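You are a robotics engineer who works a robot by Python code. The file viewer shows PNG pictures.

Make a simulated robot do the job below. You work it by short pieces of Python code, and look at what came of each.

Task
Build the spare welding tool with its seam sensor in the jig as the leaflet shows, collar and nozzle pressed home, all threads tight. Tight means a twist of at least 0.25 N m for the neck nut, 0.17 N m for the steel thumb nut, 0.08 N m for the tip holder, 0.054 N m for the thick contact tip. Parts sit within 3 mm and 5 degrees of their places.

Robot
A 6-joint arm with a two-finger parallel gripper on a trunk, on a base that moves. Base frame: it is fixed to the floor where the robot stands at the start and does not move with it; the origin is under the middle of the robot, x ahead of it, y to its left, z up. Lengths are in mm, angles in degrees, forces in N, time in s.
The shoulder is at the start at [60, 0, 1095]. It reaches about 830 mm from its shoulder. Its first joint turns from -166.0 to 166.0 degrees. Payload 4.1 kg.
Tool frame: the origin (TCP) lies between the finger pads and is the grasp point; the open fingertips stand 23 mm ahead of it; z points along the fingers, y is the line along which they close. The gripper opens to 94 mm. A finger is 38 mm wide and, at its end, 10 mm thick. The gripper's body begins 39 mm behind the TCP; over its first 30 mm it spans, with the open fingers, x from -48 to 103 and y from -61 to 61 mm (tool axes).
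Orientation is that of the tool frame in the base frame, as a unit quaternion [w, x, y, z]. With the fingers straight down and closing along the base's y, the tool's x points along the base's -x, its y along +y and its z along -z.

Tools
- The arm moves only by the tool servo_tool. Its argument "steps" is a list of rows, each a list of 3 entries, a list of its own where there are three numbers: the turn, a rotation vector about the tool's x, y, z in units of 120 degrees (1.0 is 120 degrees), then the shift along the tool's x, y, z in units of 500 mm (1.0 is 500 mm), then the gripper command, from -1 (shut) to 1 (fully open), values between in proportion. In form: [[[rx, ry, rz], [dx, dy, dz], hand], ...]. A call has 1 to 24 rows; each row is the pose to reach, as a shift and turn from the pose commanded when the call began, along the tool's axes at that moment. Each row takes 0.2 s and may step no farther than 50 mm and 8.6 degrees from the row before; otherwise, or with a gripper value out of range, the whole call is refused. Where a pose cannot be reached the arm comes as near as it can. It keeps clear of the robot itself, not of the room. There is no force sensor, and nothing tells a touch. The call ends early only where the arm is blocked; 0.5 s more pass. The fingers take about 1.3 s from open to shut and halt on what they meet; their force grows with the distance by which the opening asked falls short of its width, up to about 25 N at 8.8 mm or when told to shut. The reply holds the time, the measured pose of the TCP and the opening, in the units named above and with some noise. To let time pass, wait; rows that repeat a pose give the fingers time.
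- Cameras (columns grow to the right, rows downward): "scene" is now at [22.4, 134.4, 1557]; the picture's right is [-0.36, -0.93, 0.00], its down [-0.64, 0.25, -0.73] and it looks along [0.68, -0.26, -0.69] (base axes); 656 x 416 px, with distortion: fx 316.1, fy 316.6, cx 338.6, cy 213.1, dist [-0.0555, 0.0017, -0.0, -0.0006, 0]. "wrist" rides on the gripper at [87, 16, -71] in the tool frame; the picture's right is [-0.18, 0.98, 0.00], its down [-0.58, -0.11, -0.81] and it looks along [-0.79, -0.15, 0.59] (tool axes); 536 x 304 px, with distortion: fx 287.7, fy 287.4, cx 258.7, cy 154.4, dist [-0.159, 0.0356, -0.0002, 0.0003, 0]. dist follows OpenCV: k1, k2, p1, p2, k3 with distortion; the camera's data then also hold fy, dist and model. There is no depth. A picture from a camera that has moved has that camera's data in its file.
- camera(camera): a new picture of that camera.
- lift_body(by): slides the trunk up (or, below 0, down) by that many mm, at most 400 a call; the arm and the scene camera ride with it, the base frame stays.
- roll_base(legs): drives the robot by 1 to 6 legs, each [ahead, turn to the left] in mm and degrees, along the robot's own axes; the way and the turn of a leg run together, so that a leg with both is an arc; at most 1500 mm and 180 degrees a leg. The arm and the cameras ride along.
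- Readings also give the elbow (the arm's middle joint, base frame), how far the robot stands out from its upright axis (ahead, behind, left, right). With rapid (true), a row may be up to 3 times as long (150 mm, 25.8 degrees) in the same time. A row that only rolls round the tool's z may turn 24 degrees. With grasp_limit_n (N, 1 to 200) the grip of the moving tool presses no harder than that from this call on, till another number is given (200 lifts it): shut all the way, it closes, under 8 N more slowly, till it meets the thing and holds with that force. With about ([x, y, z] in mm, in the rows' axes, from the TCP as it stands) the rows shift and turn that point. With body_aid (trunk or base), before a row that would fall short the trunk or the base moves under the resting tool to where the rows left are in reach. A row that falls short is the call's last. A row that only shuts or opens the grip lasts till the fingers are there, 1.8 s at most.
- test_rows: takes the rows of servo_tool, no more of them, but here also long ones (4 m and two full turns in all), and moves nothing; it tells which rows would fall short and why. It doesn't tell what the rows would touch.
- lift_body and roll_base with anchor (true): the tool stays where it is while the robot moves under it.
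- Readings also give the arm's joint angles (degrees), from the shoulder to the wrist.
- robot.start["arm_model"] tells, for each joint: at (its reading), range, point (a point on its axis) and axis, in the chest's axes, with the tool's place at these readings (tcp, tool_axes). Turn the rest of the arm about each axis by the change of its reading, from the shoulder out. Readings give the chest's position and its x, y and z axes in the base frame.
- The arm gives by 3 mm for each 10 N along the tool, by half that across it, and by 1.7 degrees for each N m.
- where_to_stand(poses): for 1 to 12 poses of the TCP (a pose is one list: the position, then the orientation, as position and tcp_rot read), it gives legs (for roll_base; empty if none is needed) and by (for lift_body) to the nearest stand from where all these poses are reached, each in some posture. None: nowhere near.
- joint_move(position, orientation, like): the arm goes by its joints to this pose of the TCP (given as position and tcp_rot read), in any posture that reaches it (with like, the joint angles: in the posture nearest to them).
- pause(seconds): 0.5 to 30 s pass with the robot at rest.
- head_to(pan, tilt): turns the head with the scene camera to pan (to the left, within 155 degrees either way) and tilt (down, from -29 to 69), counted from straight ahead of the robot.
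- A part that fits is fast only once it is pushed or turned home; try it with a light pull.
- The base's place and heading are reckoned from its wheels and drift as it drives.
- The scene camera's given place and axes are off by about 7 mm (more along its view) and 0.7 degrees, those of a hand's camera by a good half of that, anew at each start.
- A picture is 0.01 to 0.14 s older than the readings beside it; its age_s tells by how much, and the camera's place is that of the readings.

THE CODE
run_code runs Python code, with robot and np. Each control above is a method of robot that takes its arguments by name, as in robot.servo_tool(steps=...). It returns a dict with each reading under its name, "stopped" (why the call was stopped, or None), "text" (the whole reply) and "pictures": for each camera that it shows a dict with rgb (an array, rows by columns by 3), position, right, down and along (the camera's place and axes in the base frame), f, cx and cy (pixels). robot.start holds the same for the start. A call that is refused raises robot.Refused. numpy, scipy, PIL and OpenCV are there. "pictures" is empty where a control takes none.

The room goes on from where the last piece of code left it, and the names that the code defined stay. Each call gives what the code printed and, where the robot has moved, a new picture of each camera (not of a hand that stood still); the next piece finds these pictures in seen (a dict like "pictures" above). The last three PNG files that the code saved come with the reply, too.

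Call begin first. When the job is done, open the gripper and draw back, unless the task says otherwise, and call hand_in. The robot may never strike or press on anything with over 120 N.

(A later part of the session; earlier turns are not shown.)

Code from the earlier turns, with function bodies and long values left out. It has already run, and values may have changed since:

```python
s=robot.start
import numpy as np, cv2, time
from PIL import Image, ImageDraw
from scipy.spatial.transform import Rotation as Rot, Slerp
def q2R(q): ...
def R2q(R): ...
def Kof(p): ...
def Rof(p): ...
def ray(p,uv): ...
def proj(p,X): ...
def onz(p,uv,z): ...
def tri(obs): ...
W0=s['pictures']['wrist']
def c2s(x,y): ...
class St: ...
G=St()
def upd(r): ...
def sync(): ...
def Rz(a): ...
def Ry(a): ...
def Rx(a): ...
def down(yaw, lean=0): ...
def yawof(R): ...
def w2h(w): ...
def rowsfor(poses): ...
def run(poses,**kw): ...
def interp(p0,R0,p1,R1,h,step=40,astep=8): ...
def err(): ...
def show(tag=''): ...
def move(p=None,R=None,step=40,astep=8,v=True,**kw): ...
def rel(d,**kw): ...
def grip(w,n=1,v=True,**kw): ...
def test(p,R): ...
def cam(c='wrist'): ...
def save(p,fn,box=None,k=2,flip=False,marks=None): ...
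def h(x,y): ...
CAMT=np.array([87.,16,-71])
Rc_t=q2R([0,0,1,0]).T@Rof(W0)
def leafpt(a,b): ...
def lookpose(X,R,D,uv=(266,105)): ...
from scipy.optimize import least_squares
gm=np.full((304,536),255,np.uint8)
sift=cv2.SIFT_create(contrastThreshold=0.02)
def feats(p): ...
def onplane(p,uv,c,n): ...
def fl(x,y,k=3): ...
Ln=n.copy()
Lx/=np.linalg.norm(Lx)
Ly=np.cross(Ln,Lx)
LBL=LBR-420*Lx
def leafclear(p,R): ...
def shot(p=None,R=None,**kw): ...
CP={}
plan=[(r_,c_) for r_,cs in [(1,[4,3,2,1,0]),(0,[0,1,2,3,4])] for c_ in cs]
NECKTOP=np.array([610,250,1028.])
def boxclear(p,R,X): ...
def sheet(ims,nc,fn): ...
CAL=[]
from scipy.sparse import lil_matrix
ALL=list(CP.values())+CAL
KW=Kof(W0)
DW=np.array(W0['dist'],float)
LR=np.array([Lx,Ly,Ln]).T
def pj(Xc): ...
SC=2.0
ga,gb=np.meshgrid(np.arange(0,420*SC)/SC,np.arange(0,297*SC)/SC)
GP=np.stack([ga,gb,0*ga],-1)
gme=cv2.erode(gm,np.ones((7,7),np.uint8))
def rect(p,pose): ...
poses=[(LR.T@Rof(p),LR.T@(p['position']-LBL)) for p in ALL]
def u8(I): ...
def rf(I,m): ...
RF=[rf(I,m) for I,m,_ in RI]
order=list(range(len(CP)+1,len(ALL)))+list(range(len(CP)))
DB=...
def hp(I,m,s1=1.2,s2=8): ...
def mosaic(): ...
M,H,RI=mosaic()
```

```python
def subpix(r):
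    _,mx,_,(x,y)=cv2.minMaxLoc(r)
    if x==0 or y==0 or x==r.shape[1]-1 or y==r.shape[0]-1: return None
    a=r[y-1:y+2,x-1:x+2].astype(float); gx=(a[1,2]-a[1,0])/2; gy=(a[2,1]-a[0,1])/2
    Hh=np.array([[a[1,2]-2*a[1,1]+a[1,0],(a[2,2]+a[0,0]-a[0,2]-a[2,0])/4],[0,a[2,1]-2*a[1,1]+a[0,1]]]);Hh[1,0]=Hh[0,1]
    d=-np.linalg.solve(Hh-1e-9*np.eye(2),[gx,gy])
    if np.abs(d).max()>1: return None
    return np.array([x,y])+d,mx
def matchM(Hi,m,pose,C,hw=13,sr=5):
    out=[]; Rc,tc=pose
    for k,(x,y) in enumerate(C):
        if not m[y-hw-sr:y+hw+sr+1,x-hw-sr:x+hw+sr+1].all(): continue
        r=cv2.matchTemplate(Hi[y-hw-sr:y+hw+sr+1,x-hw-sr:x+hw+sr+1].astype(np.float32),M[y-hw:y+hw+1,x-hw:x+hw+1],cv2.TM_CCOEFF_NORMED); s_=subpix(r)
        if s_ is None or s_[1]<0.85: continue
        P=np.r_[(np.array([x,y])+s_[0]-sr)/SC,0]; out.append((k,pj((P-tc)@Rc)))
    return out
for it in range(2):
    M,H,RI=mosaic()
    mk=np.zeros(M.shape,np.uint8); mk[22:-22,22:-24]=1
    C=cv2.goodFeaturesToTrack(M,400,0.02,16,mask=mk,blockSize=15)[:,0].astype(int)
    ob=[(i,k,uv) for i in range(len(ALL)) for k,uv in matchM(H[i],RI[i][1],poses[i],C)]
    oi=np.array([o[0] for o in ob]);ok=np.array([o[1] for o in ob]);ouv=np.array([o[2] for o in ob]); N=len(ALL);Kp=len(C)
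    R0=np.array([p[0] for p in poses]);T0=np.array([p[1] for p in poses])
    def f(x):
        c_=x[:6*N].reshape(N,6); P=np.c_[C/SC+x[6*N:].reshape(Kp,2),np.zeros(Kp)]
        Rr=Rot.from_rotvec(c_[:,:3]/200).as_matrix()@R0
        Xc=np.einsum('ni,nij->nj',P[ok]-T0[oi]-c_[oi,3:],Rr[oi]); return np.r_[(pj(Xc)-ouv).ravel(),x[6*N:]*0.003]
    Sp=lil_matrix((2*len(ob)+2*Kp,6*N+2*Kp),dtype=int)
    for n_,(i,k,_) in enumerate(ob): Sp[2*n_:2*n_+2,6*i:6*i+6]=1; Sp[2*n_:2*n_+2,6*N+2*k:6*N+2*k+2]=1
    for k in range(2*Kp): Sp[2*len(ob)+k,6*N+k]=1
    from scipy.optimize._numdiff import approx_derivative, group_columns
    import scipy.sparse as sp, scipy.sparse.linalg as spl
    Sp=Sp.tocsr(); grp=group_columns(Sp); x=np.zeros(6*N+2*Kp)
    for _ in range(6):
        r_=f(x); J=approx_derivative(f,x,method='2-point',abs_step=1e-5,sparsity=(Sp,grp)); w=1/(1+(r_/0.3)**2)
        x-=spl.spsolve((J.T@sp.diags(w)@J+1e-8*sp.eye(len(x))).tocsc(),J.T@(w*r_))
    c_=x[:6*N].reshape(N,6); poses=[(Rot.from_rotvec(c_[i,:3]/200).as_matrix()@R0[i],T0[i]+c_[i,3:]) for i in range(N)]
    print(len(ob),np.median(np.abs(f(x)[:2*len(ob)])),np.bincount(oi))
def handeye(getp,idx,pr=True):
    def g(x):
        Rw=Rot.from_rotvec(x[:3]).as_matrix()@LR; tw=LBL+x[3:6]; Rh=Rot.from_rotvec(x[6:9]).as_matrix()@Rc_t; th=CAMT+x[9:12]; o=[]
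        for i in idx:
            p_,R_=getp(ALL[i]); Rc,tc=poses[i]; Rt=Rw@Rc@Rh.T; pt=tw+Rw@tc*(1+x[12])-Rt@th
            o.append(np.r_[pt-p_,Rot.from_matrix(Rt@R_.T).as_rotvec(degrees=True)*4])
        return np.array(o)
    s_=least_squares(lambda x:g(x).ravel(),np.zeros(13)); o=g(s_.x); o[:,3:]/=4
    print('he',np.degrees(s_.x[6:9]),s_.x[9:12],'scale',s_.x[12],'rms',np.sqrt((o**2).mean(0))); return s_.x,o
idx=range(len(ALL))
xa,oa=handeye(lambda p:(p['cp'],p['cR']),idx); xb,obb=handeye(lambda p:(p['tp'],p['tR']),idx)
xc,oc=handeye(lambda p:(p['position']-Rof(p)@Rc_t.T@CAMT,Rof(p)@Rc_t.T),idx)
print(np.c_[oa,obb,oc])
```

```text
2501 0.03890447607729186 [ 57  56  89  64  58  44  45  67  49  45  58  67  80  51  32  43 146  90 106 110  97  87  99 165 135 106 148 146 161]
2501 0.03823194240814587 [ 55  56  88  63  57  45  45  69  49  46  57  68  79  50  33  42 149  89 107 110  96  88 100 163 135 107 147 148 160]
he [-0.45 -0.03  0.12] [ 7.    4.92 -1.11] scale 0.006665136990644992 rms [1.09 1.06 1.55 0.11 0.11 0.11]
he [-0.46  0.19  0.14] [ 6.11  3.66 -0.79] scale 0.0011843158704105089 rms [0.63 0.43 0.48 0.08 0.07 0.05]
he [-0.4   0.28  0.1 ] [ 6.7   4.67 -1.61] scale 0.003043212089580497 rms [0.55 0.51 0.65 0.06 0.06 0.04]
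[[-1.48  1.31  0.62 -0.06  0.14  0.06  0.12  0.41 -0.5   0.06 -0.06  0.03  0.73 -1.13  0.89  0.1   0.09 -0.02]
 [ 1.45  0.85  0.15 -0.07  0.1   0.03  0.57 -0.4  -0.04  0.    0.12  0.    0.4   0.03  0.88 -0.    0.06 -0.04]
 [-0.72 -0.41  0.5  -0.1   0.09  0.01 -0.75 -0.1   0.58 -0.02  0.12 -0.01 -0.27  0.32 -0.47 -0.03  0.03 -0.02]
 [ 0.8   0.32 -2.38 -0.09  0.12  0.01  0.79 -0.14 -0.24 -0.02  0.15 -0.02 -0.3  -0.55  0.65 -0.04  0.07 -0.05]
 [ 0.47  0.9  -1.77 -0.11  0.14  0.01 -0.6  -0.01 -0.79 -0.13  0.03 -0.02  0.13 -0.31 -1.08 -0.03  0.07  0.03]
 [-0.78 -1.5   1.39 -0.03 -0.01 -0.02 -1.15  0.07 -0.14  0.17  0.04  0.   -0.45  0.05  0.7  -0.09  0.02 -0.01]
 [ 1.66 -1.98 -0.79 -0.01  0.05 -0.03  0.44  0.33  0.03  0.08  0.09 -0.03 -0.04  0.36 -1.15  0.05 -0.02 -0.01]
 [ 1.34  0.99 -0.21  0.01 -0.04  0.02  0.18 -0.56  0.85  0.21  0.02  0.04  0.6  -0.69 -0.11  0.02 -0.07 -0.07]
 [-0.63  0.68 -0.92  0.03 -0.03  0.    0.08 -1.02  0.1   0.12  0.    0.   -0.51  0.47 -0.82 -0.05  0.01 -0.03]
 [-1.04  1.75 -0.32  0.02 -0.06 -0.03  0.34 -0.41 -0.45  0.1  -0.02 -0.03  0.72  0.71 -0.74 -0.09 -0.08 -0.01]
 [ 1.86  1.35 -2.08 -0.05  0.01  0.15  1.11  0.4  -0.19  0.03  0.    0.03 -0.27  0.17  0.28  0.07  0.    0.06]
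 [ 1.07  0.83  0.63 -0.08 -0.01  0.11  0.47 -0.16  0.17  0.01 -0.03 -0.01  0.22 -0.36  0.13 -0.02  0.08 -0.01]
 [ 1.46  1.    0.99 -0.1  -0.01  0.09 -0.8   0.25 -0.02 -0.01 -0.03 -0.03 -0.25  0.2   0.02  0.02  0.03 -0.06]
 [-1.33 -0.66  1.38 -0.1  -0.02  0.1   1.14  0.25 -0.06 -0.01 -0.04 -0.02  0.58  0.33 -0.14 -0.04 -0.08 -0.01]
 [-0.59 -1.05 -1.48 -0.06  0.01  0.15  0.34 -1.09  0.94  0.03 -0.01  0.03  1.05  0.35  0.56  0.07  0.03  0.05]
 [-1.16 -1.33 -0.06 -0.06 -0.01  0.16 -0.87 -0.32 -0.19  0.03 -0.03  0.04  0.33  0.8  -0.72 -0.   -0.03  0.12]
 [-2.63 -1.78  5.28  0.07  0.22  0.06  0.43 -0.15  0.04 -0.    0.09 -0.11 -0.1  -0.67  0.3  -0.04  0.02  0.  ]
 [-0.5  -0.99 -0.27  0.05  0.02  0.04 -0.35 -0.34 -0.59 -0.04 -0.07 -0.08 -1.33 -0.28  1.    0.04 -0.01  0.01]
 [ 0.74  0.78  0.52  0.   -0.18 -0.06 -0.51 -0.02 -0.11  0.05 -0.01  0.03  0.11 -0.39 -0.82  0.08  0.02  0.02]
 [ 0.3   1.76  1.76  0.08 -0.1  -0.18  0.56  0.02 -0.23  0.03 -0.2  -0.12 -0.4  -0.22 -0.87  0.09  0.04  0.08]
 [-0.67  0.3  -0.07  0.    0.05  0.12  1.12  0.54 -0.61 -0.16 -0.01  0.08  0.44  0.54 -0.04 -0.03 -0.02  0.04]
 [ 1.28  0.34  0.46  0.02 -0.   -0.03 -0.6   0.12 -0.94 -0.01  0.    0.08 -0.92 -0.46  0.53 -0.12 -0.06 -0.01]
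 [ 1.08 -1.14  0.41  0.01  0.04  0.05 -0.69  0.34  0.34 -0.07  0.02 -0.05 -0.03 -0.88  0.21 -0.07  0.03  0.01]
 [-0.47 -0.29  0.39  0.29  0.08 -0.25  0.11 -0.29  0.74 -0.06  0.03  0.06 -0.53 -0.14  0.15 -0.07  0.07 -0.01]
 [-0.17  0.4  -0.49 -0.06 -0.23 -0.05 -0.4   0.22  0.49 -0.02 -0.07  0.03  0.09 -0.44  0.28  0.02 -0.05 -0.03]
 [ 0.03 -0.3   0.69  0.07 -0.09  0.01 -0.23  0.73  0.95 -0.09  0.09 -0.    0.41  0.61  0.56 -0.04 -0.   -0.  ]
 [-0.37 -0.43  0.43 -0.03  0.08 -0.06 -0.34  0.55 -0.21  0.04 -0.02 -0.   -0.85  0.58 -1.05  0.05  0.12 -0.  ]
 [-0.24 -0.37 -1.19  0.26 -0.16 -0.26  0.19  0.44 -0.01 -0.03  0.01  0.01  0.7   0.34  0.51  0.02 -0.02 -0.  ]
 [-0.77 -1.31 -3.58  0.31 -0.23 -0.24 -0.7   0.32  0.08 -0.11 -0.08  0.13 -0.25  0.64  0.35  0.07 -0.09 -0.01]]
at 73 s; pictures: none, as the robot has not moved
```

```python
M,H,RI=mosaic(); C=cv2.goodFeaturesToTrack(M,400,0.02,16,mask=mk,blockSize=15)[:,0].astype(int)
HE=(xb+xc)/2
RwL=Rot.from_rotvec(HE[:3]).as_matrix()@LR; twL=LBL+HE[3:6]; Rh=Rot.from_rotvec(HE[6:9]).as_matrix()@Rc_t; th=CAMT+HE[9:12]
def locate(p):
    po=(RwL.T@p['tR']@Rh,RwL.T@(p['tp']+p['tR']@th-twL))
    for it in range(2):
        I,m,_=rect(p,po); ob=matchM(hp(I,m),m,po,C,sr=7 if it==0 else 3)
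        A=np.c_[C[[k for k,_ in ob]]/SC,np.zeros(len(ob))]; uv=np.array([u for _,u in ob]); Rc,tc=po
        x=least_squares(lambda x:(pj((A-tc-x[3:])@(Rot.from_rotvec(x[:3]/200).as_matrix()@Rc))-uv).ravel(),np.zeros(6),loss='cauchy',f_scale=0.2).x
        po=(Rot.from_rotvec(x[:3]/200).as_matrix()@Rc,tc+x[3:])
    p['lpose']=po; Rt=RwL@po[0]@Rh.T; return twL+RwL@po[1]-Rt@th,Rt
def truth(tag=''):
    q=cam(); q['cp']=G.cp.copy(); q['cR']=G.cR.copy(); q['j']=G.j.copy(); q['chest']=(G.last['chest position'],G.last['chest axes']); pt,Rt=locate(q); TT.append(q)
    print(tag,'t',G.last['t'],'true-cmd',pt-G.cp,Rot.from_matrix(Rt@G.cR.T).as_rotvec(degrees=True),'read-true',G.p-pt,'cam-true',q['position']-Rof(q)@Rc_t.T@CAMT-pt)
TT=[]
R=down(22,0); move(lookpose(leafpt(280,150),R,220),R); truth('arrive')
for i in range(3): upd(robot.pause(seconds=1)); truth('pause')
for i in range(2): rel([0,0,0],v=False); truth('same')
for ax in range(3):
    for d in [.5,.5,.5,.5,-.5,-.5,-.5,-.5]:
        rel(np.eye(3)[ax]*d,v=False); truth('ax%d %+.1f'%(ax,d))
```

```text
p [ 758.4   54.7 1075.2] yaw 21.7 w 93.8 e [ 0.61 -1.26 -0.04] ea [-0.18  0.32 -0.32] j [ 12.   43.3  60.6  -0.1  76.2 -20.6]
arrive t 74.2 true-cmd [ 1.35 -1.26 -2.04] [-0.13  0.27 -0.14] read-true [-0.74  0.01  2.  ] cam-true [-0.92 -0.81  1.36]
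pause t 75.2 true-cmd [ 1.21 -1.66 -1.43] [-0.07 -0.02 -0.18] read-true [-0.4   0.2   1.59] cam-true [ 0.05 -0.23  0.73]
pause t 76.2 true-cmd [ 1.2  -1.67 -1.46] [-0.07 -0.02 -0.19] read-true [-0.39  0.22  1.53] cam-true [ 0.05 -0.22  0.66]
pause t 77.2 true-cmd [ 1.19 -1.66 -1.47] [-0.07 -0.02 -0.19] read-true [-0.38  0.21  1.53] cam-true [ 0.06 -0.23  0.65]
same t 77.4 true-cmd [ 1.2  -1.67 -1.45] [-0.07 -0.02 -0.19] read-true [-0.39  0.21  1.51] cam-true [ 0.06 -0.22  0.64]
same t 77.7 true-cmd [ 1.2  -1.65 -1.46] [-0.07 -0.02 -0.19] read-true [-0.39  0.2   1.53] cam-true [ 0.06 -0.24  0.65]
ax0 +0.5 t 78.0 true-cmd [ 0.7  -1.66 -1.45] [-0.07 -0.02 -0.19] read-true [-0.38  0.21  1.51] cam-true [ 0.06 -0.22  0.64]
ax0 +0.5 t 78.4 true-cmd [ 1.22 -1.62 -1.65] [-0.06  0.01 -0.18] read-true [0.5  0.97 1.21] cam-true [ 0.09 -1.49  0.7 ]
ax0 +0.5 t 78.7 true-cmd [ 0.68 -1.59 -1.59] [-0.06 -0.01 -0.18] read-true [0.54 0.94 1.25] cam-true [ 0.05 -1.51  0.67]
ax0 +0.5 t 79.0 true-cmd [ 0.18 -1.62 -1.57] [-0.06 -0.02 -0.18] read-true [0.54 0.97 1.23] cam-true [ 0.06 -1.49  0.66]
ax0 -0.5 t 79.3 true-cmd [ 0.68 -1.6  -1.54] [-0.06 -0.02 -0.18] read-true [0.54 0.95 1.21] cam-true [ 0.06 -1.51  0.64]
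ax0 -0.5 t 79.8 true-cmd [ 0.2  -1.6  -1.56] [-0.07 -0.05 -0.19] read-true [ 1.22 -0.86  0.92] cam-true [0.36 0.2  0.6 ]
ax0 -0.5 t 80.1 true-cmd [ 0.71 -1.58 -1.57] [-0.07 -0.03 -0.19] read-true [ 1.2  -0.77  0.93] cam-true [0.32 0.18 0.58]
ax0 -0.5 t 80.4 true-cmd [ 1.2  -1.59 -1.6 ] [-0.07 -0.02 -0.19] read-true [ 1.21 -0.87  0.97] cam-true [0.32 0.19 0.6 ]
ax1 +0.5 t 80.9 true-cmd [ 1.22 -1.03 -1.71] [-0.07 -0.02 -0.17] read-true [-0.4  -1.43  0.87] cam-true [-0.4  -0.38  0.45]
ax1 +0.5 t 81.4 true-cmd [ 1.06 -0.43 -0.81] [-0.08 -0.01 -0.19] read-true [-0.04 -0.93  0.37] cam-true [ 0.05 -0.6   1.38]
ax1 +0.5 t 81.7 true-cmd [ 1.09 -0.95 -0.76] [-0.07 -0.02 -0.19] read-true [-0.08 -0.9   0.32] cam-true [ 0.03 -0.67  1.35]
ax1 +0.5 t 82.2 true-cmd [ 1.1  -0.45 -0.84] [-0.07 -0.02 -0.18] read-true [-0.39 -1.01  0.21] cam-true [ 0.36 -1.16  0.96]
ax1 -0.5 t 82.8 true-cmd [ 1.13 -0.98 -0.93] [-0.06 -0.02 -0.19] read-true [ 0.08 -0.38  1.1 ] cam-true [-0.82  0.58  0.92]
ax1 -0.5 t 83.0 true-cmd [ 1.14 -0.42 -0.99] [-0.07 -0.02 -0.19] read-true [ 0.07 -0.44  1.05] cam-true [-0.84  0.62  0.86]
ax1 -0.5 t 83.5 true-cmd [ 0.29 -0.96 -1.97] [-0.06 -0.06 -0.18] read-true [ 0.02 -0.29 -0.07] cam-true [-0.55 -0.    0.18]
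ax1 -0.5 t 84.0 true-cmd [ 0.34 -1.49 -1.05] [-0.06 -0.   -0.18] read-true [-0.43  0.03  0.92] cam-true [-0.9   0.17  1.17]
ax2 +0.5 t 84.3 true-cmd [ 0.39 -1.48 -1.5 ] [-0.06 -0.01 -0.18] read-true [-0.48  0.03  0.97] cam-true [-0.83  0.16  1.14]
ax2 +0.5 t 84.9 true-cmd [ 0.33 -0.27 -2.09] [-0.08 -0.02 -0.18] read-true [-0.22 -0.78  0.65] cam-true [ 0.96 -0.75  0.74]
ax2 +0.5 t 85.3 true-cmd [ 0.28 -0.34 -1.74] [-0.06 -0.01 -0.18] read-true [-0.97 -0.71  0.8 ] cam-true [-0.08 -0.77  2.08]
ax2 +0.5 t 85.6 true-cmd [ 0.32 -0.34 -2.16] [-0.06 -0.02 -0.18] read-true [-1.01 -0.72  0.72] cam-true [-0.11 -0.79  2.11]
ax2 -0.5 t 85.9 true-cmd [ 0.34 -0.35 -1.66] [-0.07 -0.03 -0.19] read-true [-1.02 -0.71  0.73] cam-true [-0.02 -0.78  2.03]
ax2 -0.5 t 86.2 true-cmd [ 0.34 -0.34 -1.19] [-0.07 -0.02 -0.19] read-true [-1.03 -0.72  0.76] cam-true [-0.03 -0.79  2.05]
ax2 -0.5 t 86.5 true-cmd [ 0.33 -0.34 -0.71] [-0.07 -0.02 -0.19] read-true [-1.01 -0.72  0.77] cam-true [-0.12 -0.78  2.06]
ax2 -0.5 t 86.9 true-cmd [ 0.43 -0.28 -1.27] [-0.07 -0.03 -0.18] read-true [-0.22 -2.48  0.33] cam-true [-0.44 -0.96  1.36]
at 87 s; pictures: scene, wrist
```

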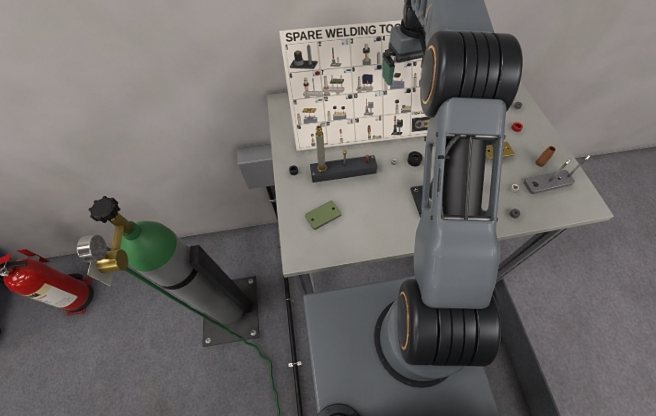

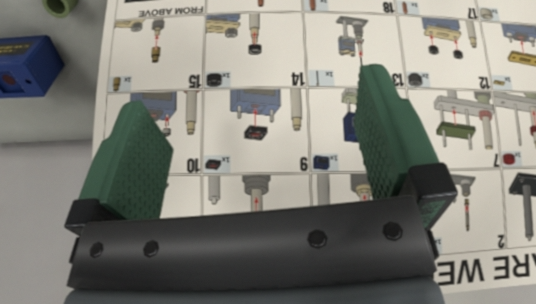

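```python
AM=s['arm_model']; JI=[0,1,3,4,5,6]
def fk(j,chest=None):
    chest=chest or (G.last['chest position'],G.last['chest axes'])
    Rr=np.eye(3);t=np.zeros(3)
    for n_,i in enumerate(JI):
        a=np.array(AM['axis'][i]);a=a/np.linalg.norm(a);pt=np.array(AM['point'][i]); Q=Rot.from_rotvec(a*np.radians(j[n_]-AM['at'][i])).as_matrix()
        t=t+Rr@(pt-Q@pt); Rr=Rr@Q
    p=Rr@np.array(AM['tcp'])+t; Rt=Rr@np.array(AM['tool_axes']).T
    Cc=Rot.from_matrix(np.array(chest[1]).T).as_matrix(); return np.array(chest[0])+Cc@p,Cc@Rot.from_matrix(Rt).as_matrix()
def ik(p,R,j0=None,chest=None):
    j0=G.j[JI] if j0 is None else j0
    def f(j):
        a,b=fk(j,chest); return np.r_[a-p,Rot.from_matrix(b@R.T).as_rotvec()*300]
    s_=least_squares(f,j0,method='lm'); return s_.x,np.linalg.norm(s_.fun)
def tpose(q):
    po=q['lpose']; Rt=RwL@po[0]@Rh.T; return twL+RwL@po[1]-Rt@th,Rt
ch=TT[0]['chest']
np.set_printoptions(precision=3,linewidth=200)
j00=ik(TT[0]['cp'],TT[0]['cR'],TT[0]['j'][JI],ch)[0]
for q in TT:
    jt=ik(*tpose(q),q['j'][JI],ch)[0]; jc=ik(q['cp'],q['cR'],q['j'][JI],ch)[0]
    print((jc-j00)[:3],(jt-j00),q['j'][JI],q['chest'][0],q['chest'][1][0])
print()
for q,po in zip(ALL,poses):
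    q['lpose']=po; jt=ik(*tpose(q),q['j'][JI],ch)[0]; jc=ik(q['cp'],q['cR'],q['j'][JI],ch)[0]
    print(q['j'][JI],'t-c',jt-jc,'t-read',jt-q['j'][JI])
np.set_printoptions(precision=2,linewidth=200)
```

```text
43.1  61.   -0.1  75.9 -20.7] [125.1, 29.3, 1095.1] [0.9738, 0.2276, 0.0]
[ 0. -0.  0.] [ 0.146  0.318 -0.294 -0.073 -0.039  0.059] [ 12.   43.1  61.   -0.1  75.9 -20.7] [125.1, 29.3, 1095.1] [0.9738, 0.2276, 0.0]
[ 0. -0.  0.] [ 0.146  0.317 -0.296 -0.074 -0.04   0.059] [ 12.   43.1  61.   -0.1  75.9 -20.7] [125.1, 29.3, 1095.1] [0.9738, 0.2276, 0.0]
[ 0. -0.  0.] [ 0.145  0.319 -0.298 -0.074 -0.038  0.06 ] [ 12.   43.1  61.   -0.1  75.9 -20.7] [125.1, 29.3, 1095.1] [0.9738, 0.2276, 0.0]
[ 0.001  0.121 -0.207] [ 0.147  0.318 -0.298 -0.072 -0.037  0.057] [ 12.   43.1  61.   -0.1  75.9 -20.7] [125.1, 29.3, 1095.1] [0.9738, 0.2276, 0.0]
[ 0.002  0.242 -0.416] [ 0.147  0.591 -0.733 -0.064  0.149  0.05 ] [ 12.   43.3  60.6  -0.1  76.1 -20.7] [125.2, 29.3, 1095.1] [0.9738, 0.2276, -0.0001]
[ 0.003  0.364 -0.625] [ 0.144  0.566 -0.699 -0.065  0.123  0.053] [ 12.   43.3  60.6  -0.1  76.1 -20.7] [125.1, 29.3, 1095.1] [0.9738, 0.2276, 0.0]
[ 0.005  0.487 -0.835] [ 0.147  0.559 -0.691 -0.065  0.113  0.051] [ 12.   43.3  60.6  -0.1  76.1 -20.7] [125.1, 29.3, 1095.1] [0.9738, 0.2276, 0.0]
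[ 0.003  0.364 -0.625] [ 0.144  0.556 -0.691 -0.067  0.112  0.054] [ 12.   43.3  60.6  -0.1  76.1 -20.7] [125.1, 29.3, 1095.1] [0.9738, 0.2276, 0.0]
[ 0.002  0.242 -0.416] [ 0.139  0.3   -0.248 -0.076 -0.098  0.068] [ 12.   43.1  61.   -0.1  75.8 -20.7] [125.1, 29.3, 1095.1] [0.9738, 0.2276, 0.0001]
[ 0.001  0.121 -0.207] [ 0.137  0.315 -0.272 -0.076 -0.074  0.068] [ 12.   43.1  61.   -0.1  75.9 -20.7] [125.1, 29.3, 1095.1] [0.9738, 0.2276, 0.0]
[ 0. -0.  0.] [ 0.139  0.32  -0.275 -0.074 -0.068  0.07 ] [ 12.   43.1  61.   -0.1  75.9 -20.7] [125.1, 29.3, 1095.1] [0.9738, 0.2276, 0.0]
[-0.05   0.003 -0.005] [ 0.035  0.338 -0.289 -0.07  -0.064  0.151] [ 11.9  43.1  61.   -0.1  75.9 -20.6] [125.1, 29.3, 1095.1] [0.9738, 0.2276, 0.0]
[-0.1    0.006 -0.01 ] [-0.078  0.283 -0.347 -0.08   0.059  0.284] [ 11.8  43.1  60.9  -0.1  76.  -20.4] [125.1, 29.3, 1095.1] [0.9738, 0.2276, 0.0]
[-0.149  0.009 -0.015] [-0.075  0.281 -0.351 -0.076  0.054  0.279] [ 11.8  43.   60.9  -0.1  76.  -20.4] [125.1, 29.3, 1095.1] [0.9738, 0.2276, 0.0]
[-0.199  0.012 -0.02 ] [-0.174  0.293 -0.359 -0.073  0.051  0.375] [ 11.7  43.1  60.9  -0.1  76.  -20.3] [125.1, 29.3, 1095.1] [0.9738, 0.2276, 0.0]
[-0.149  0.009 -0.015] [-0.069  0.294 -0.344 -0.065  0.03   0.27 ] [ 11.8  43.1  60.9  -0.1  76.  -20.4] [125.1, 29.2, 1095.1] [0.9738, 0.2276, 0.0]
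[-0.1    0.006 -0.01 ] [-0.076  0.301 -0.348 -0.069  0.03   0.278] [ 11.8  43.1  60.9  -0.1  76.  -20.4] [125.1, 29.3, 1095.1] [0.9738, 0.2276, 0.0]
[-0.05   0.003 -0.005] [ 0.027  0.091  0.18  -0.068 -0.33   0.173] [ 11.9  42.9  61.5  -0.1  75.6 -20.5] [125.1, 29.2, 1095.1] [0.9738, 0.2276, 0.0]
[-0.  0. -0.] [ 0.131  0.109 -0.008 -0.06  -0.104  0.06 ] [ 12.   42.9  61.3  -0.1  75.8 -20.6] [125.1, 29.2, 1095.1] [0.9738, 0.2276, 0.0]
[-0.    -0.017 -0.057] [ 0.13   0.113 -0.022 -0.063 -0.101  0.062] [ 12.   42.9  61.3  -0.1  75.8 -20.6] [125.1, 29.3, 1095.1] [0.9738, 0.2276, 0.0]
[-0.    -0.033 -0.113] [ 0.003  0.101  0.013 -0.082 -0.134  0.195] [ 11.9  42.9  61.3  -0.1  75.8 -20.5] [125.1, 29.3, 1095.1] [0.9738, 0.2276, 0.0]
[-0.    -0.05  -0.171] [ 0.015  0.069 -0.077 -0.067  0.001  0.182] [ 11.9  42.8  61.2  -0.1  75.9 -20.5] [125.1, 29.3, 1095.1] [0.9738, 0.2276, 0.0]
[-0.    -0.066 -0.228] [ 0.014  0.065 -0.084 -0.067 -0.002  0.184] [ 11.9  42.8  61.2  -0.1  75.9 -20.5] [125.1, 29.3, 1095.1] [0.9738, 0.2276, 0.0]
[-0.    -0.05  -0.171] [ 0.015  0.066 -0.086 -0.068 -0.006  0.187] [ 11.9  42.8  61.2  -0.1  75.9 -20.5] [125.1, 29.3, 1095.1] [0.9738, 0.2276, 0.0]
[-0.    -0.033 -0.113] [ 0.013  0.072 -0.091 -0.072 -0.002  0.189] [ 11.9  42.8  61.2  -0.1  75.9 -20.5] [125.1, 29.3, 1095.1] [0.9738, 0.2276, 0.0]
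[-0.    -0.017 -0.057] [ 0.013  0.071 -0.086 -0.071 -0.003  0.189] [ 11.9  42.8  61.2  -0.1  75.9 -20.5] [125.1, 29.3, 1095.1] [0.9738, 0.2276, 0.0]
[-0.  0. -0.] [ 0.006  0.125  0.002 -0.075 -0.155  0.195] [ 11.9  42.9  61.3  -0.1  75.8 -20.5] [125.2, 29.3, 1095.1] [0.9738, 0.2276, 0.0]

[ 20.7  49.9  54.8   4.   68.5 -30.8] t-c [-0.105 -0.309  0.622 -0.138 -0.148  0.033] t-read [-0.085  0.214 -0.188  0.074  0.043 -0.034]
[ 13.2  45.3  63.1   3.2  64.4 -23.3] t-c [-0.031  0.465 -0.628 -0.138  0.301  0.02 ] t-read [-0.058  0.166 -0.165 -0.023 -0.027  0.038]
[  5.3  42.3  68.2   2.1  61.9 -15.1] t-c [ 0.134 -0.063  0.257 -0.118 -0.033 -0.149] t-read [ 0.018  0.18  -0.117 -0.033 -0.027  0.015]
[-2.8 42.8 67.8  0.8 61.6 -6.4] t-c [ 0.155  0.416 -0.043 -0.073 -0.171 -0.181] t-read [-0.002  0.214 -0.111  0.054 -0.033 -0.059]
[-10.8  45.3  63.5  -0.4  63.4   2.1] t-c [ 0.145  0.301  0.067 -0.054 -0.139 -0.18 ] t-read [ 0.014  0.175 -0.171  0.024  0.053 -0.078]
[-10.2  38.8  68.7  -0.7  50.5   1.6] t-c [ 0.321 -0.394  0.766  0.089 -0.317 -0.399] t-read [ 0.084  0.185 -0.049  0.024 -0.05  -0.044]
[-1.8 37.2 71.7  3.5 49.3 -8.9] t-c [ 0.42   0.326 -0.099  0.172 -0.095 -0.539] t-read [ 0.044  0.238 -0.128 -0.044  0.028  0.029]
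[  6.3  37.6  71.    7.3  50.3 -18.8] t-c [ 0.042  0.373 -0.286  0.002 -0.065 -0.123] t-read [-0.026  0.099  0.028 -0.027 -0.067 -0.015]
[ 14.5  39.9  67.2  10.7  53.  -28.3] t-c [ 0.009 -0.029  0.476  0.057 -0.42  -0.158] t-read [-0.059  0.116  0.04  -0.017 -0.093 -0.008]
[ 22.   45.3  57.9  13.   58.4 -36. ] t-c [-0.136 -0.304  0.825 -0.004 -0.554 -0.003] t-read [-0.014  0.048  0.086  0.01  -0.188  0.06 ]
[ 21.1  48.7  65.5   2.7  61.4 -31.3] t-c [-0.136  0.555 -0.515 -0.122  0.002 -0.002] t-read [-0.044  0.305 -0.228  0.008  0.083 -0.005]
[ 13.4  43.9  73.8   2.1  57.7 -23.4] t-c [-0.019  0.213 -0.344 -0.148  0.161 -0.055] t-read [-0.021  0.224 -0.253 -0.02   0.07  -0.023]
[  5.2  41.9  77.3   1.3  56.  -14.8] t-c [ 0.034  0.267 -0.471 -0.162  0.257 -0.08 ] t-read [-0.042  0.165 -0.155 -0.01   0.02  -0.024]
[  5.6  41.   89.2   1.6  44.9 -15.6] t-c [ 0.191 -0.353  0.453 -0.167 -0.057 -0.225] t-read [-0.052  0.212 -0.165 -0.042  0.083 -0.003]
[ 14.3  43.3  85.6   2.5  46.6 -25. ] t-c [ 0.209  0.086  0.191 -0.098 -0.219 -0.345] t-read [ 0.021  0.228 -0.278  0.058  0.054 -0.049]
[ 22.6  47.   78.4   3.2  50.3 -33.5] t-c [ 0.192 -0.162  0.333 -0.104 -0.147 -0.343] t-read [-0.107  0.224 -0.234  0.025  0.121 -0.016]
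[ 15.4  23.5  87.9   4.7  59.8 -26.4] t-c [ 0.305 -0.381 -0.17   0.046  0.843 -0.367] t-read [-0.068  0.243 -0.115  0.044 -0.089  0.042]
[ 22.9  35.2  70.7   9.6  70.3 -67.7] t-c [ 0.167  0.145  0.011  0.092  0.07  -0.262] t-read [-0.015  0.123  0.003  0.077 -0.15  -0.085]
[ 22.4  48.1  42.3   0.   89.5 -79.1] t-c [-0.05   0.206 -0.188  0.079  0.021  0.075] t-read [-0.058  0.111  0.165  0.062 -0.116 -0.068]
[ 17.6  17.6 106.1  12.1  28.6 -50.2] t-c [-0.148  0.045 -0.202 -0.154  0.106  0.373] t-read [-0.055  0.12  -0.035  0.145 -0.212 -0.113]
[10.6 25.6 85.7 -2.7 59.  13.6] t-c [ 0.024  0.166 -0.013 -0.182 -0.089 -0.118] t-read [ 0.039  0.271 -0.133 -0.013 -0.094 -0.067]
[10.3 38.7 55.7 -0.2 85.8 28. ] t-c [ 0.006  0.657 -0.842 -0.24   0.222  0.009] t-read [-0.029  0.144 -0.063 -0.05  -0.222 -0.107]
[ 23.8  21.  100.1  30.   41.  -33.9] t-c [ 0.135  0.399 -0.567 -0.232  0.219  0.053] t-read [-0.003  0.223 -0.043  0.077 -0.131 -0.057]
[ 11.2  42.3  55.6  -3.2  91.6 -19.6] t-c [ 0.182  0.135 -0.016  0.238 -0.003  0.004] t-read [-0.061  0.249 -0.213  0.052  0.018 -0.02 ]
[ 21.5  12.4 114.8  39.3  27.  -61.7] t-c [-0.004  0.165  0.05   0.375 -0.358 -0.494] t-read [-0.044  0.161 -0.039  0.264 -0.108 -0.326]
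[  0.   20.8  98.9 -30.6  50.6  11. ] t-c [ 0.213  0.091  0.006 -0.033 -0.274 -0.266] t-read [-0.042  0.212 -0.115 -0.025 -0.07   0.003]
[ 29.2  40.7  65.3  25.5  83.4 -45.2] t-c [ 0.033  0.129 -0.176 -0.103  0.101  0.185] t-read [-0.026  0.218 -0.169  0.028  0.015  0.011]
[ 15.3  24.1  88.3   5.   58.5 -26.1] t-c [ 0.186  0.159  0.196  0.265 -0.458 -0.102] t-read [-0.087  0.184 -0.149 -0.038 -0.09   0.007]
[ 17.9  11.   98.6   5.3  61.5 -28.7] t-c [ 0.329  0.241  0.531  0.366 -0.913 -0.335] t-read [-0.074  0.138  0.033  0.054 -0.28   0.026]
at 87 s; pictures: none, as the robot has not moved
```

```python
_upd0=upd
def upd(r):
    _upd0(r); G.log.append((r['t'],G.j[JI].copy(),G.p.copy(),G.R.copy(),np.array(r['chest position']),np.array(r['chest axes']))); return r
def snap(n=3,wait=0.5):
    if wait: upd(robot.pause(seconds=wait))
    qs=[cam() for _ in range(n)]; q=qs[-1]; q['rgb']=np.mean([a['rgb'] for a in qs],0).round().astype(np.uint8); q['f32']=np.mean([a['rgb'] for a in qs],0).astype(np.float32)
    q['cp']=G.cp.copy(); q['cR']=G.cR.copy(); q['j']=G.j.copy(); q['chest']=(G.last['chest position'],G.last['chest axes']); q['rawpos']=np.array(q['position']); q['rawR']=Rof(q)
    return q
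def yawto(p,yaw,lean=0,step=40,v=False):
    # vertical-tool move that turns the way the wrist joint allows
    y0=yawof(G.cR); arm=lambda P:np.degrees(np.arctan2(P[1]-SH()[1],P[0]-SH()[0]))
    p=G.cp if p is None else np.array(p,float)
    a0=arm(G.cp); y0=a0+(y0-a0+180)%360-180; a1=arm(p); y1=a1+(yaw-a1+180)%360-180
    l0=np.degrees(np.arcsin(np.clip((Rz(-y0)@G.cR)[0,2],-1,1)))
    same=np.linalg.norm(p-G.cp)<0.01 and abs(l0-lean)<0.01
    n=max(1,int(np.ceil(max(np.linalg.norm(p-G.cp)/step,np.hypot(y1-y0,lean-l0)/(20 if same and lean==0 else 8)))))
    r=run([(G.cp+(p-G.cp)*k/n,down(y0+(y1-y0)*k/n,l0+(lean-l0)*k/n),G.hand) for k in range(1,n+1)])
    if v: show()
    return r
def SH():
    return np.array(G.last['chest position'])+np.array(G.last['chest axes'][0])*60
JC=np.array([546,-42,937.]); JP=np.array([565,-118,975.])
move([640,20,1100],down(22),v=False)
JV=[]
for yaw in [20,65,110,-25,-70,-115,-160]:
    R=down(yaw); p=lookpose((JC+JP)/2*[1,1,0]+[0,0,915],R,225,uv=(264,70)); 
    yawto(p,yaw,v=True); JV.append(snap())
sheet([save(q,None,(100,0,440,220),k=1.9,flip=True) for q in JV[:6]],3,'a.png')
```

```text
p [ 510.9  -94.5 1024.1] yaw 20.1 w 93.8 e [ 1.55 -3.34  0.75] ea [-0.07 -0.25  0.15] j [ 35.9   7.9 124.1  -0.1  47.9 -42.8]
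 p [ 532.  -122.7 1022.5] yaw 65.0 w 93.8 e [ 1.24 -2.18 -0.85] ea [ 0.13  0.22 -0.  ] j [ 38.5  13.1 117.4   0.   49.6 -90.3]
 p [ 566.7 -127.3 1022.1] yaw 110.1 w 93.8 e [ 0.04 -1.15 -1.25] ea [-0.12  0.23  0.11] j [  36.9   18.5  109.9   -0.1   51.8 -133.8]
 p [ 515.6  -55.6 1024.6] yaw -25.2 w 93.8 e [ 0.62 -0.34  1.25] ea [-0.14 -0.09 -0.18] j [ 29.7   6.6 125.8  -0.2  47.5   8.8]
 p [ 545.8  -35.3 1024.3] yaw -70.2 w 93.8 e [ 1.46 -1.45  0.95] ea [ 0.    0.   -0.21] j [ 25.4  10.7 120.5   0.   48.8  57.9]
 p [ 580.5  -40.1 1024.4] yaw -114.9 w 93.8 e [ 0.26 -0.62  1.05] ea [0.04 0.16 0.09] j [ 25.1  16.1 112.9   0.   51.2 103. ]
 p [ 601.9  -69.  1024.5] yaw -160.3 w 93.8 e [ 0.25 -0.16  1.15] ea [-0.04  0.23 -0.3 ] j [ 28.2  20.5 106.5  -0.1  53.2 145.4]
at 106 s; pictures: scene, wrist, a.png
```

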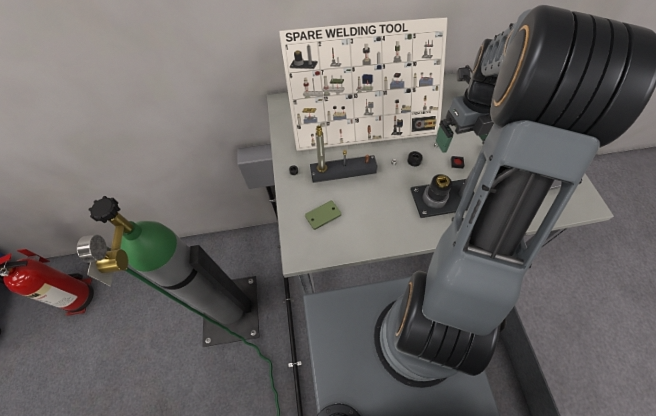

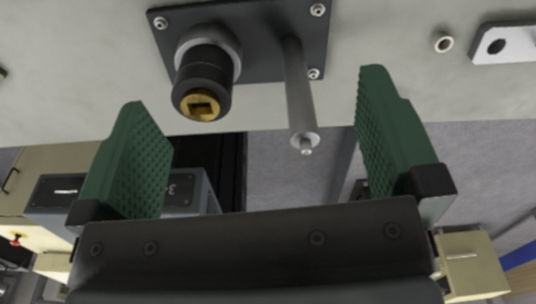

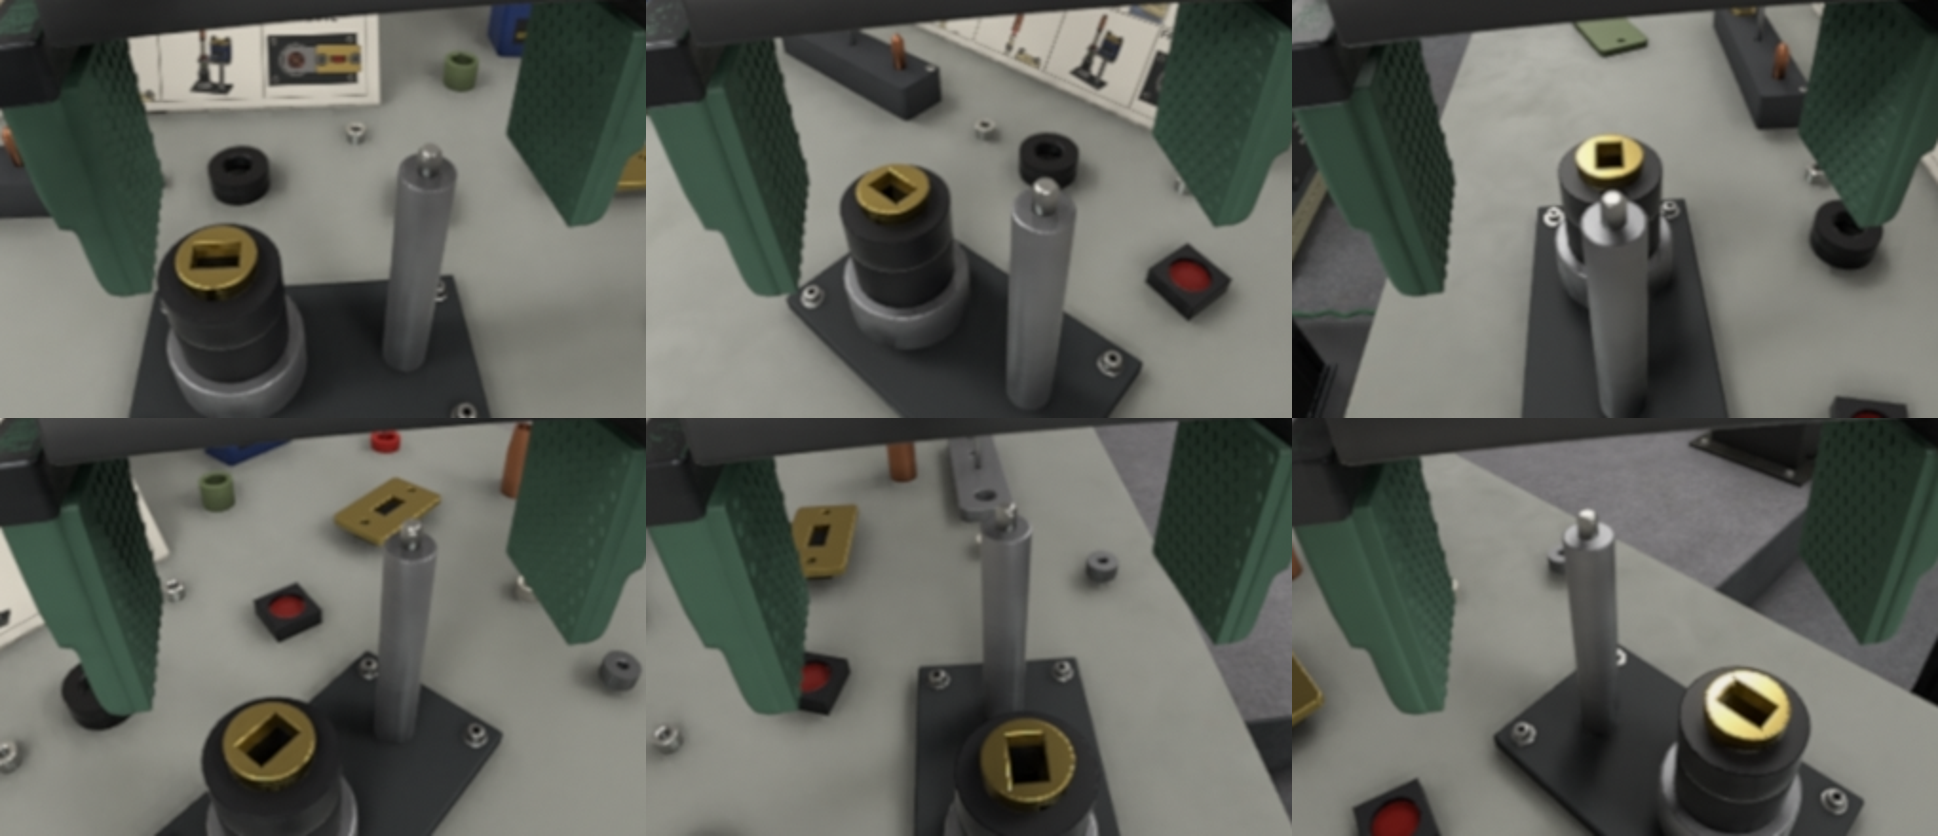

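```python
lib2 = r'''
from scipy.optimize import least_squares
from scipy.ndimage import map_coordinates
EZ=np.array([0,0,1.])
def meanR(Rs,w=None): return Rot.from_matrix(np.array(Rs)).mean(w).as_matrix()
def toolpose(q):
    Rc=q['rawR']@Rc_t.T; pc=q['rawpos']-Rc@CAMT
    return (pc+q['tp'])/2, meanR([Rc,q['tR']],[3,1])
def setpose(q,p=None,R=None):
    if p is None: p,R=toolpose(q)
    q['P']=p; q['Rt']=R; Rc=R@Rh; q['position']=p+R@th; q['right'],q['down'],q['along']=Rc.T; return q
def circ(c,r,n=40,a0=0,a1=360,Rm=None,side=None,C=None):
    if side is not None:
        d=C-np.array(c); d=d if Rm is None else Rm.T@d; b=np.degrees(np.arctan2(d[1],d[0])); a0,a1=b+side[0],b+side[1]
    a=np.radians(a0+(a1-a0)*(np.arange(n)+.5)/n); P=np.c_[np.cos(a),np.sin(a),0*a]*r; T=np.c_[-np.sin(a),np.cos(a),0*a]
    if Rm is not None: P=P@Rm.T;T=T@Rm.T
    return P+c,T
def seg(a,b,n=10,m=0.06):
    a=np.array(a,float);b=np.array(b,float); t=np.linspace(m,1-m,n)[:,None]; return a+(b-a)*t,np.tile((b-a)/np.linalg.norm(b-a),(n,1))
def sil(a,b,r,C,n=10,r2=None,which=(1,-1)):
    a=np.array(a,float);b=np.array(b,float); ax=(b-a)/np.linalg.norm(b-a); d=C-a; d=d-ax*(d@ax); L=np.linalg.norm(d); e=d/L; f=np.cross(ax,e); r2=r if r2 is None else r2
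    c=r/L; s=np.sqrt(1-c*c); return cat([seg(a+r*(c*e+k*s*f),b+r2*(c*e+k*s*f),n) for k in which])
def rectg(c,L,W,yaw,n=10,m=0.12,sides=(0,1,2,3),Rm=None):
    Q=Rz(yaw) if Rm is None else Rm; V=[np.array(c)+Q@np.array([sx*L/2,sy*W/2,0]) for sx,sy in[(1,1),(-1,1),(-1,-1),(1,-1)]]
    return cat([seg(V[i],V[(i+1)%4],n,m) for i in sides])
def cat(L): return np.concatenate([l[0] for l in L]),np.concatenate([l[1] for l in L])
def occl(C,P,occ):
    # occ: ('c',x,y,r,z0,z1) upright cylinders, ('b',centre,R,half) boxes; True where hidden
    hid=np.zeros(len(P),bool); D=P-C; Ln_=np.linalg.norm(D,axis=1)
    for o in occ:
        with np.errstate(all='ignore'):
            if o[0]=='c':
                _,x,y,r,z0,z1=o; r-=0.35; z0+=.35; z1-=.35; e=C[:2]-[x,y]; A=(D[:,:2]**2).sum(1);B=D[:,:2]@e;Cc=e@e-r*r; dis=B*B-A*Cc
                t0=(-B-np.sqrt(dis))/A;t1=(-B+np.sqrt(dis))/A; u0=(z0-C[2])/D[:,2];u1=(z1-C[2])/D[:,2]
                lo=np.maximum(t0,np.minimum(u0,u1));hi=np.minimum(t1,np.maximum(u0,u1)); hid|=(dis>0)&(lo<hi)&(lo<1-0.5/Ln_)&(hi>0)
            else:
                _,c,Rb,hf=o; hf=np.array(hf)-0.35; e=Rb.T@(C-c); Db=D@Rb; u0=(-hf-e)/Db;u1=(hf-e)/Db
                lo=np.minimum(u0,u1).max(1);hi=np.maximum(u0,u1).min(1); hid|=(lo<hi)&(lo<1-0.5/Ln_)&(hi>0)
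    return hid
def pjq(P,Rc,tc): return pj((P-tc)@Rc)
def edgesearch(img,uv,nrm,sr):
    s=np.arange(-sr-1,sr+1.01,0.25); tn=np.c_[-nrm[:,1],nrm[:,0]]; pr=0
    for k in(-1,0,1):
        xy=uv[:,None,:]+nrm[:,None,:]*s[None,:,None]+k*tn[:,None,:]
        pr=pr+np.stack([map_coordinates(img[...,c],[xy[...,1],xy[...,0]],order=3,prefilter=False,mode='nearest') for c in range(3)],-1)/3
    g=np.linalg.norm(pr[:,4:]-pr[:,:-4],axis=-1); sg=s[2:-2]
    pk=(g[:,1:-1]>=g[:,:-2])&(g[:,1:-1]>g[:,2:]); sc=np.where(pk,np.sqrt(g[:,1:-1])*np.exp(-.5*(sg[1:-1]/(0.7*sr+.3))**2),0); i=sc.argmax(1)+1; ar=np.arange(len(uv))
    a,b,c=g[ar,i-1],g[ar,i],g[ar,i+1]; off=sg[i]+0.25*np.clip((a-c)/(2*(a-2*b+c)-1e-9),-.5,.5)
    return off,np.where(sc.max(1)>0,b,0)
def fit(views,model,x0,free=None,sig=None,srs=(4,3,2,1.5),vsig=None,occ=None,he=False,gmin=3,pr=True,mask=True,intool=False):
    # model(x,C,i)->(P,T); x a dict; vsig=(mm,deg) frees each view's pose; he frees the hand-eye
    x0=dict(x0); keys=list(free if free is not None else x0); nk=len(keys); nv=len(views); sig=sig or {}
    z=np.zeros(nk+(6*nv if vsig else 0)+(6 if he else 0))
    def X(z): 
        x=dict(x0); x.update({k:x0[k]+z[i] for i,k in enumerate(keys)}); return x
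    def cp(z,i):
        p,R=(np.zeros(3),np.eye(3)) if intool else (views[i]['P'],views[i]['Rt'])
        if vsig: d=z[nk+6*i:nk+6*i+6]; p=p+d[:3]; R=Rot.from_rotvec(np.radians(d[3:])).as_matrix()@R
        R_,t_=Rh,th
        if he: R_=Rot.from_rotvec(np.radians(z[-3:])).as_matrix()@Rh; t_=th+z[-6:-3]
        return R@R_,p+R@t_,p,R
    for sr in srs:
        obs=[]
        for i,q in enumerate(views):
            Rc,tc,p,R=cp(z,i); P,T=model(X(z),tc,i); uv=pjq(P,Rc,tc); t=pjq(P+T*.1,Rc,tc)-uv; t/=np.linalg.norm(t,axis=1)[:,None]+1e-12; nr=np.c_[-t[:,1],t[:,0]]
            Xc=(P-tc)@Rc; ok=(uv[:,0]>3)&(uv[:,0]<532)&(uv[:,1]>3)&(uv[:,1]<300)&(Xc[:,2]>20)&((Xc[:,0]**2+Xc[:,1]**2)<2*Xc[:,2]**2)
            if occ: ok&=~occl(tc,P,occ(X(z),i) if callable(occ) else occ)
            if mask: ok&=~hidden(q,P,tc,p,R,uv)
            off,g=edgesearch(q['f32'],uv,nr,sr); ok&=g>gmin
            obs.append((ok,uv+nr*off[:,None],nr,np.minimum(1,g/15)))
        def f(z,pri=True):
            o=[]; x=X(z)
            for i,(ok,e,nr,w) in enumerate(obs):
                Rc,tc,_,_=cp(z,i); P,T=model(x,tc,i); r=((pjq(P[ok],Rc,tc)-e[ok])*nr[ok]).sum(1); o.append(r*w[ok])
            o=np.concatenate(o)
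            if not pri: return o
            c=max(0.25,sr/5); o=np.sign(o)*c*np.sqrt(np.log1p((o/c)**2))/0.5
            pri_=[z[i]/sig.get(k,30) for i,k in enumerate(keys)]
            if vsig: pri_+=list(z[nk:nk+6*nv]/np.tile([vsig[0]]*3+[vsig[1]]*3,nv))
            if he: pri_+=list(z[-6:]/np.array([5,5,5,.5,.5,.5]))
            return np.r_[o,pri_]
        s_=least_squares(f,z,method='lm',max_nfev=12*(len(z)+1),diff_step=None); z=s_.x
    r=f(z,False); sd=np.sqrt(np.diag(np.linalg.inv(s_.jac.T@s_.jac))); x=X(z)
    if pr: print(' '.join('%s=%.2f(%.2f)'%(k,x[k],sd[i]) for i,k in enumerate(keys)),'| n',len(r),'med %.2f'%(np.median(np.abs(r)) if len(r) else -1))
    if pr and vsig: print('view corr',z[nk:nk+6*nv].reshape(nv,6))
    if pr and he: print('he',z[-6:],sd[-6:])
    G.fit=dict(z=z,x=x,cams=[cp(z,i) for i in range(nv)],obs=obs,views=views,model=model,he=z[-6:] if he else None,sd=dict(zip(keys,sd)))
    return x
def fitpics(fn='a.png',k=5,nc=3,pad=14,size=None,flip=True,idx=None):
    F=G.fit; ims=[]
    for i,q in enumerate(F['views']):
        if idx is not None and i not in idx: continue
        Rc,tc,_,_=F['cams'][i]; P,T=F['model'](F['x'],tc,i); uv=pjq(P,Rc,tc); ok=F['obs'][i][0]
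        u=uv[ok] if ok.any() else uv; c=(u.min(0)+u.max(0))/2; ims.append((q,uv[ok],c,(u.max(0)-u.min(0))/2+pad))
    hf=np.max([m[3] for m in ims],0) if size is None else np.array(size)/2
    hf=np.minimum(np.ceil(hf),[268,152]); k=min(k,1900/(2*hf[0]*min(nc,len(ims)))); out=[]
    for q,uv,c,_ in ims:
        c=np.round(np.clip(c,hf,np.array([536,304])-hf)); out.append(save(q,None,(c[0]-hf[0],c[1]-hf[1],c[0]+hf[0],c[1]+hf[1]),k=k,flip=flip,marks=uv))
    sheet(out,min(nc,len(out)),fn)
BODYMASK=np.zeros((304,536),np.uint8); cv2.fillPoly(BODYMASK,[np.array([(62,304),(70,228),(170,215),(418,192),(440,260),(450,304)])],1)
def hidden(q,P,tc,p,R,uv):
    w=q['w']; b=[]
    for s_ in(1,-1):
        b.append(('b',p+R@np.array([0,s_*(w/2+5.5),-8]),R,(20.2,6.3,32.2))); b.append(('b',p+R@np.array([0,s_*(w/2+8),-20]),R,(20.2,8.8,22)))
    u=np.clip(np.round(uv).astype(int),0,[535,303]); return occl(tc,P,b)|(BODYMASK[u[:,1],u[:,0]]>0)
'''
open('lib2.py','w').write(lib2); exec(lib2)
for q in JV: setpose(q)
def shp(x,y,box=(100,0,440,220),k=1.9,nc=3,flip=True):
    w=int((box[2]-box[0])*k);hh=int((box[3]-box[1])*k); i=int(y//hh)*nc+int(x//w); x%=w;y%=hh
    if flip: x=w-1-x;y=hh-1-y
    return i,(box[0]+(x+.5)/k-.5,box[1]+(y+.5)/k-.5)
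def tris(V,pts,**kw): 
    return tri([(V[i],uv) for i,uv in [shp(x,y,**kw) for x,y in pts]])
print('brass',tris(JV,[(216,255),(893,187),(1609,155),(269,741),(1027,761),(1747,705)]))
print('pin',tris(JV,[(429,153),(1045,187),(1613,201),(412,527),(1587,517)]))
print('postTop',tris(JV,[(427,171),(1044,208),(1615,222),(410,546),(1006,527),(1589,535)]))
print('c1',tris(JV,[(453,277),(368,652),(919,669),(1494,739)]))
print('c2',tris(JV,[(1142,363),(501,736),(1076,658)]))
print('c3',tris(JV,[(787,299),(1538,208),(1863,802)]))
print('sock1',tris(JV,[(191,246),(896,173),(1623,142),(240,742),(1049,783),(1776,708)]))
```

```text
brass (array([537.47, -37.67, 936.83]), [0.62, 0.54, 0.55, 0.33, 1.16, 0.5])
pin (array([ 554.73, -111.92,  983.35]), [0.71, 0.59, 0.22, 0.38, 0.29])
postTop (array([ 554.94, -111.89,  974.72]), [0.23, 0.63, 0.08, 0.33, 0.54, 0.88])
c1 (array([ 606.02, -134.65,  855.48]), [0.35, 0.81, 1.0, 0.71])
c2 (array([ 534.98, -137.21,  895.89]), [45.09, 27.11, 19.45])
c3 (array([482.83,  -0.37, 857.26]), [0.51, 0.35, 0.31])
sock1 (array([537.45, -29.45, 940.37]), [0.48, 6.21, 4.82, 2.56, 7.72, 4.75])
at 106 s; pictures: none, as the robot has not moved
```

```python
def jigm(x,C,i):
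    Q=Rz(x['a']); o=np.array([x['x'],x['y'],x['z']]); P=lambda u,v,w:o+Q@[u,v,0]+[0,0,w]
    L=[circ(P(0,0,0),x['rb'],30), rectg(P(0,0,0),x['sl'],x['sw'],x['a'],5,0.2),
       circ(P(0,0,x['hk']),x['rk'],20,side=(100,260),C=C), sil(P(0,0,x['hk']-3),P(0,0,-55),x['rk'],C,10),
       sil(P(x['d'],0,x['hp']-3),P(x['d'],0,-75),x['rp'],C,20), circ(P(x['d'],0,x['hp']),x['rp'],10,side=(95,265),C=C),
       rectg(P(x['pu'],0,x['hpl']),x['pl'],x['pw'],x['a'],20,0.05)]
    return cat(L)
def jigocc(x,i):
    Q=Rz(x['a']); pp=np.array([x['x'],x['y'],0])+Q@[x['d'],0,0]; z=x['z']
    return [('c',x['x'],x['y'],x['rk']+.5,z-80,z+x['hk']-.5),('c',x['x'],x['y'],31,z-85,z-58),('c',pp[0],pp[1],x['rp']+.3,z-85,z+x['hp']-.5),('c',pp[0],pp[1],4.5,z,z+x['hp']+10),('c',x['x'],x['y'],x['rb'],z-10,z-.5)]
def jigocc(x,i):
    Q=Rz(x['a']); pp=np.array([x['x'],x['y'],0])+Q@[x['d'],0,0]; z=x['z']
    return [('c',x['x'],x['y'],x['rk'],z-80,z+x['hk']),('c',x['x'],x['y'],32,z-85,z-58),('c',pp[0],pp[1],x['rp'],z-85,z+x['hp']),('c',pp[0],pp[1],4.5,z,z+x['hp']+10),('c',x['x'],x['y'],x['rb'],z-10,z)]
JG=dict(x=537.5,y=-37.7,z=936.8,a=-76.9,rb=14,sl=17,sw=11,hk=-8,rk=22,d=76.2,hp=38,rp=8,pu=31,hpl=-81,pl=158,pw=90)
JG=fit(JV,jigm,JG,occ=jigocc,vsig=(0.4,0.06),he=True,srs=(5,4,3,2,1.5)); fitpics(k=3)
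```

```text
x=537.19(0.74) y=-37.99(1.45) z=937.79(7.06) a=-76.54(0.49) rb=15.25(0.50) sl=18.00(0.60) sw=11.96(0.41) hk=-7.55(0.28) rk=23.62(0.78) d=76.13(2.49) hp=36.72(1.21) rp=9.95(0.33) pu=30.12(0.99) hpl=-80.22(2.68) pl=160.53(5.27) pw=90.59(2.98) | n 1186 med 0.18
view corr [[-0.24  0.06  0.73 -0.01 -0.    0.  ]
 [ 0.05  0.6  -0.04  0.   -0.01  0.  ]
 [ 0.16 -0.07 -0.08 -0.02  0.05  0.02]
 [-0.31 -0.07 -0.33  0.01 -0.02  0.  ]
 [-0.26 -0.51  0.45 -0.03  0.04 -0.04]
 [ 0.32  0.   -0.32  0.02 -0.    0.  ]
 [ 0.27 -0.01 -0.42  0.   -0.02  0.02]]
he [ 0.16 -0.02 -0.2   0.   -0.02 -0.02] [4.6  1.46 4.92 0.04 0.1  0.48]
at 106 s; pictures: a.png
```

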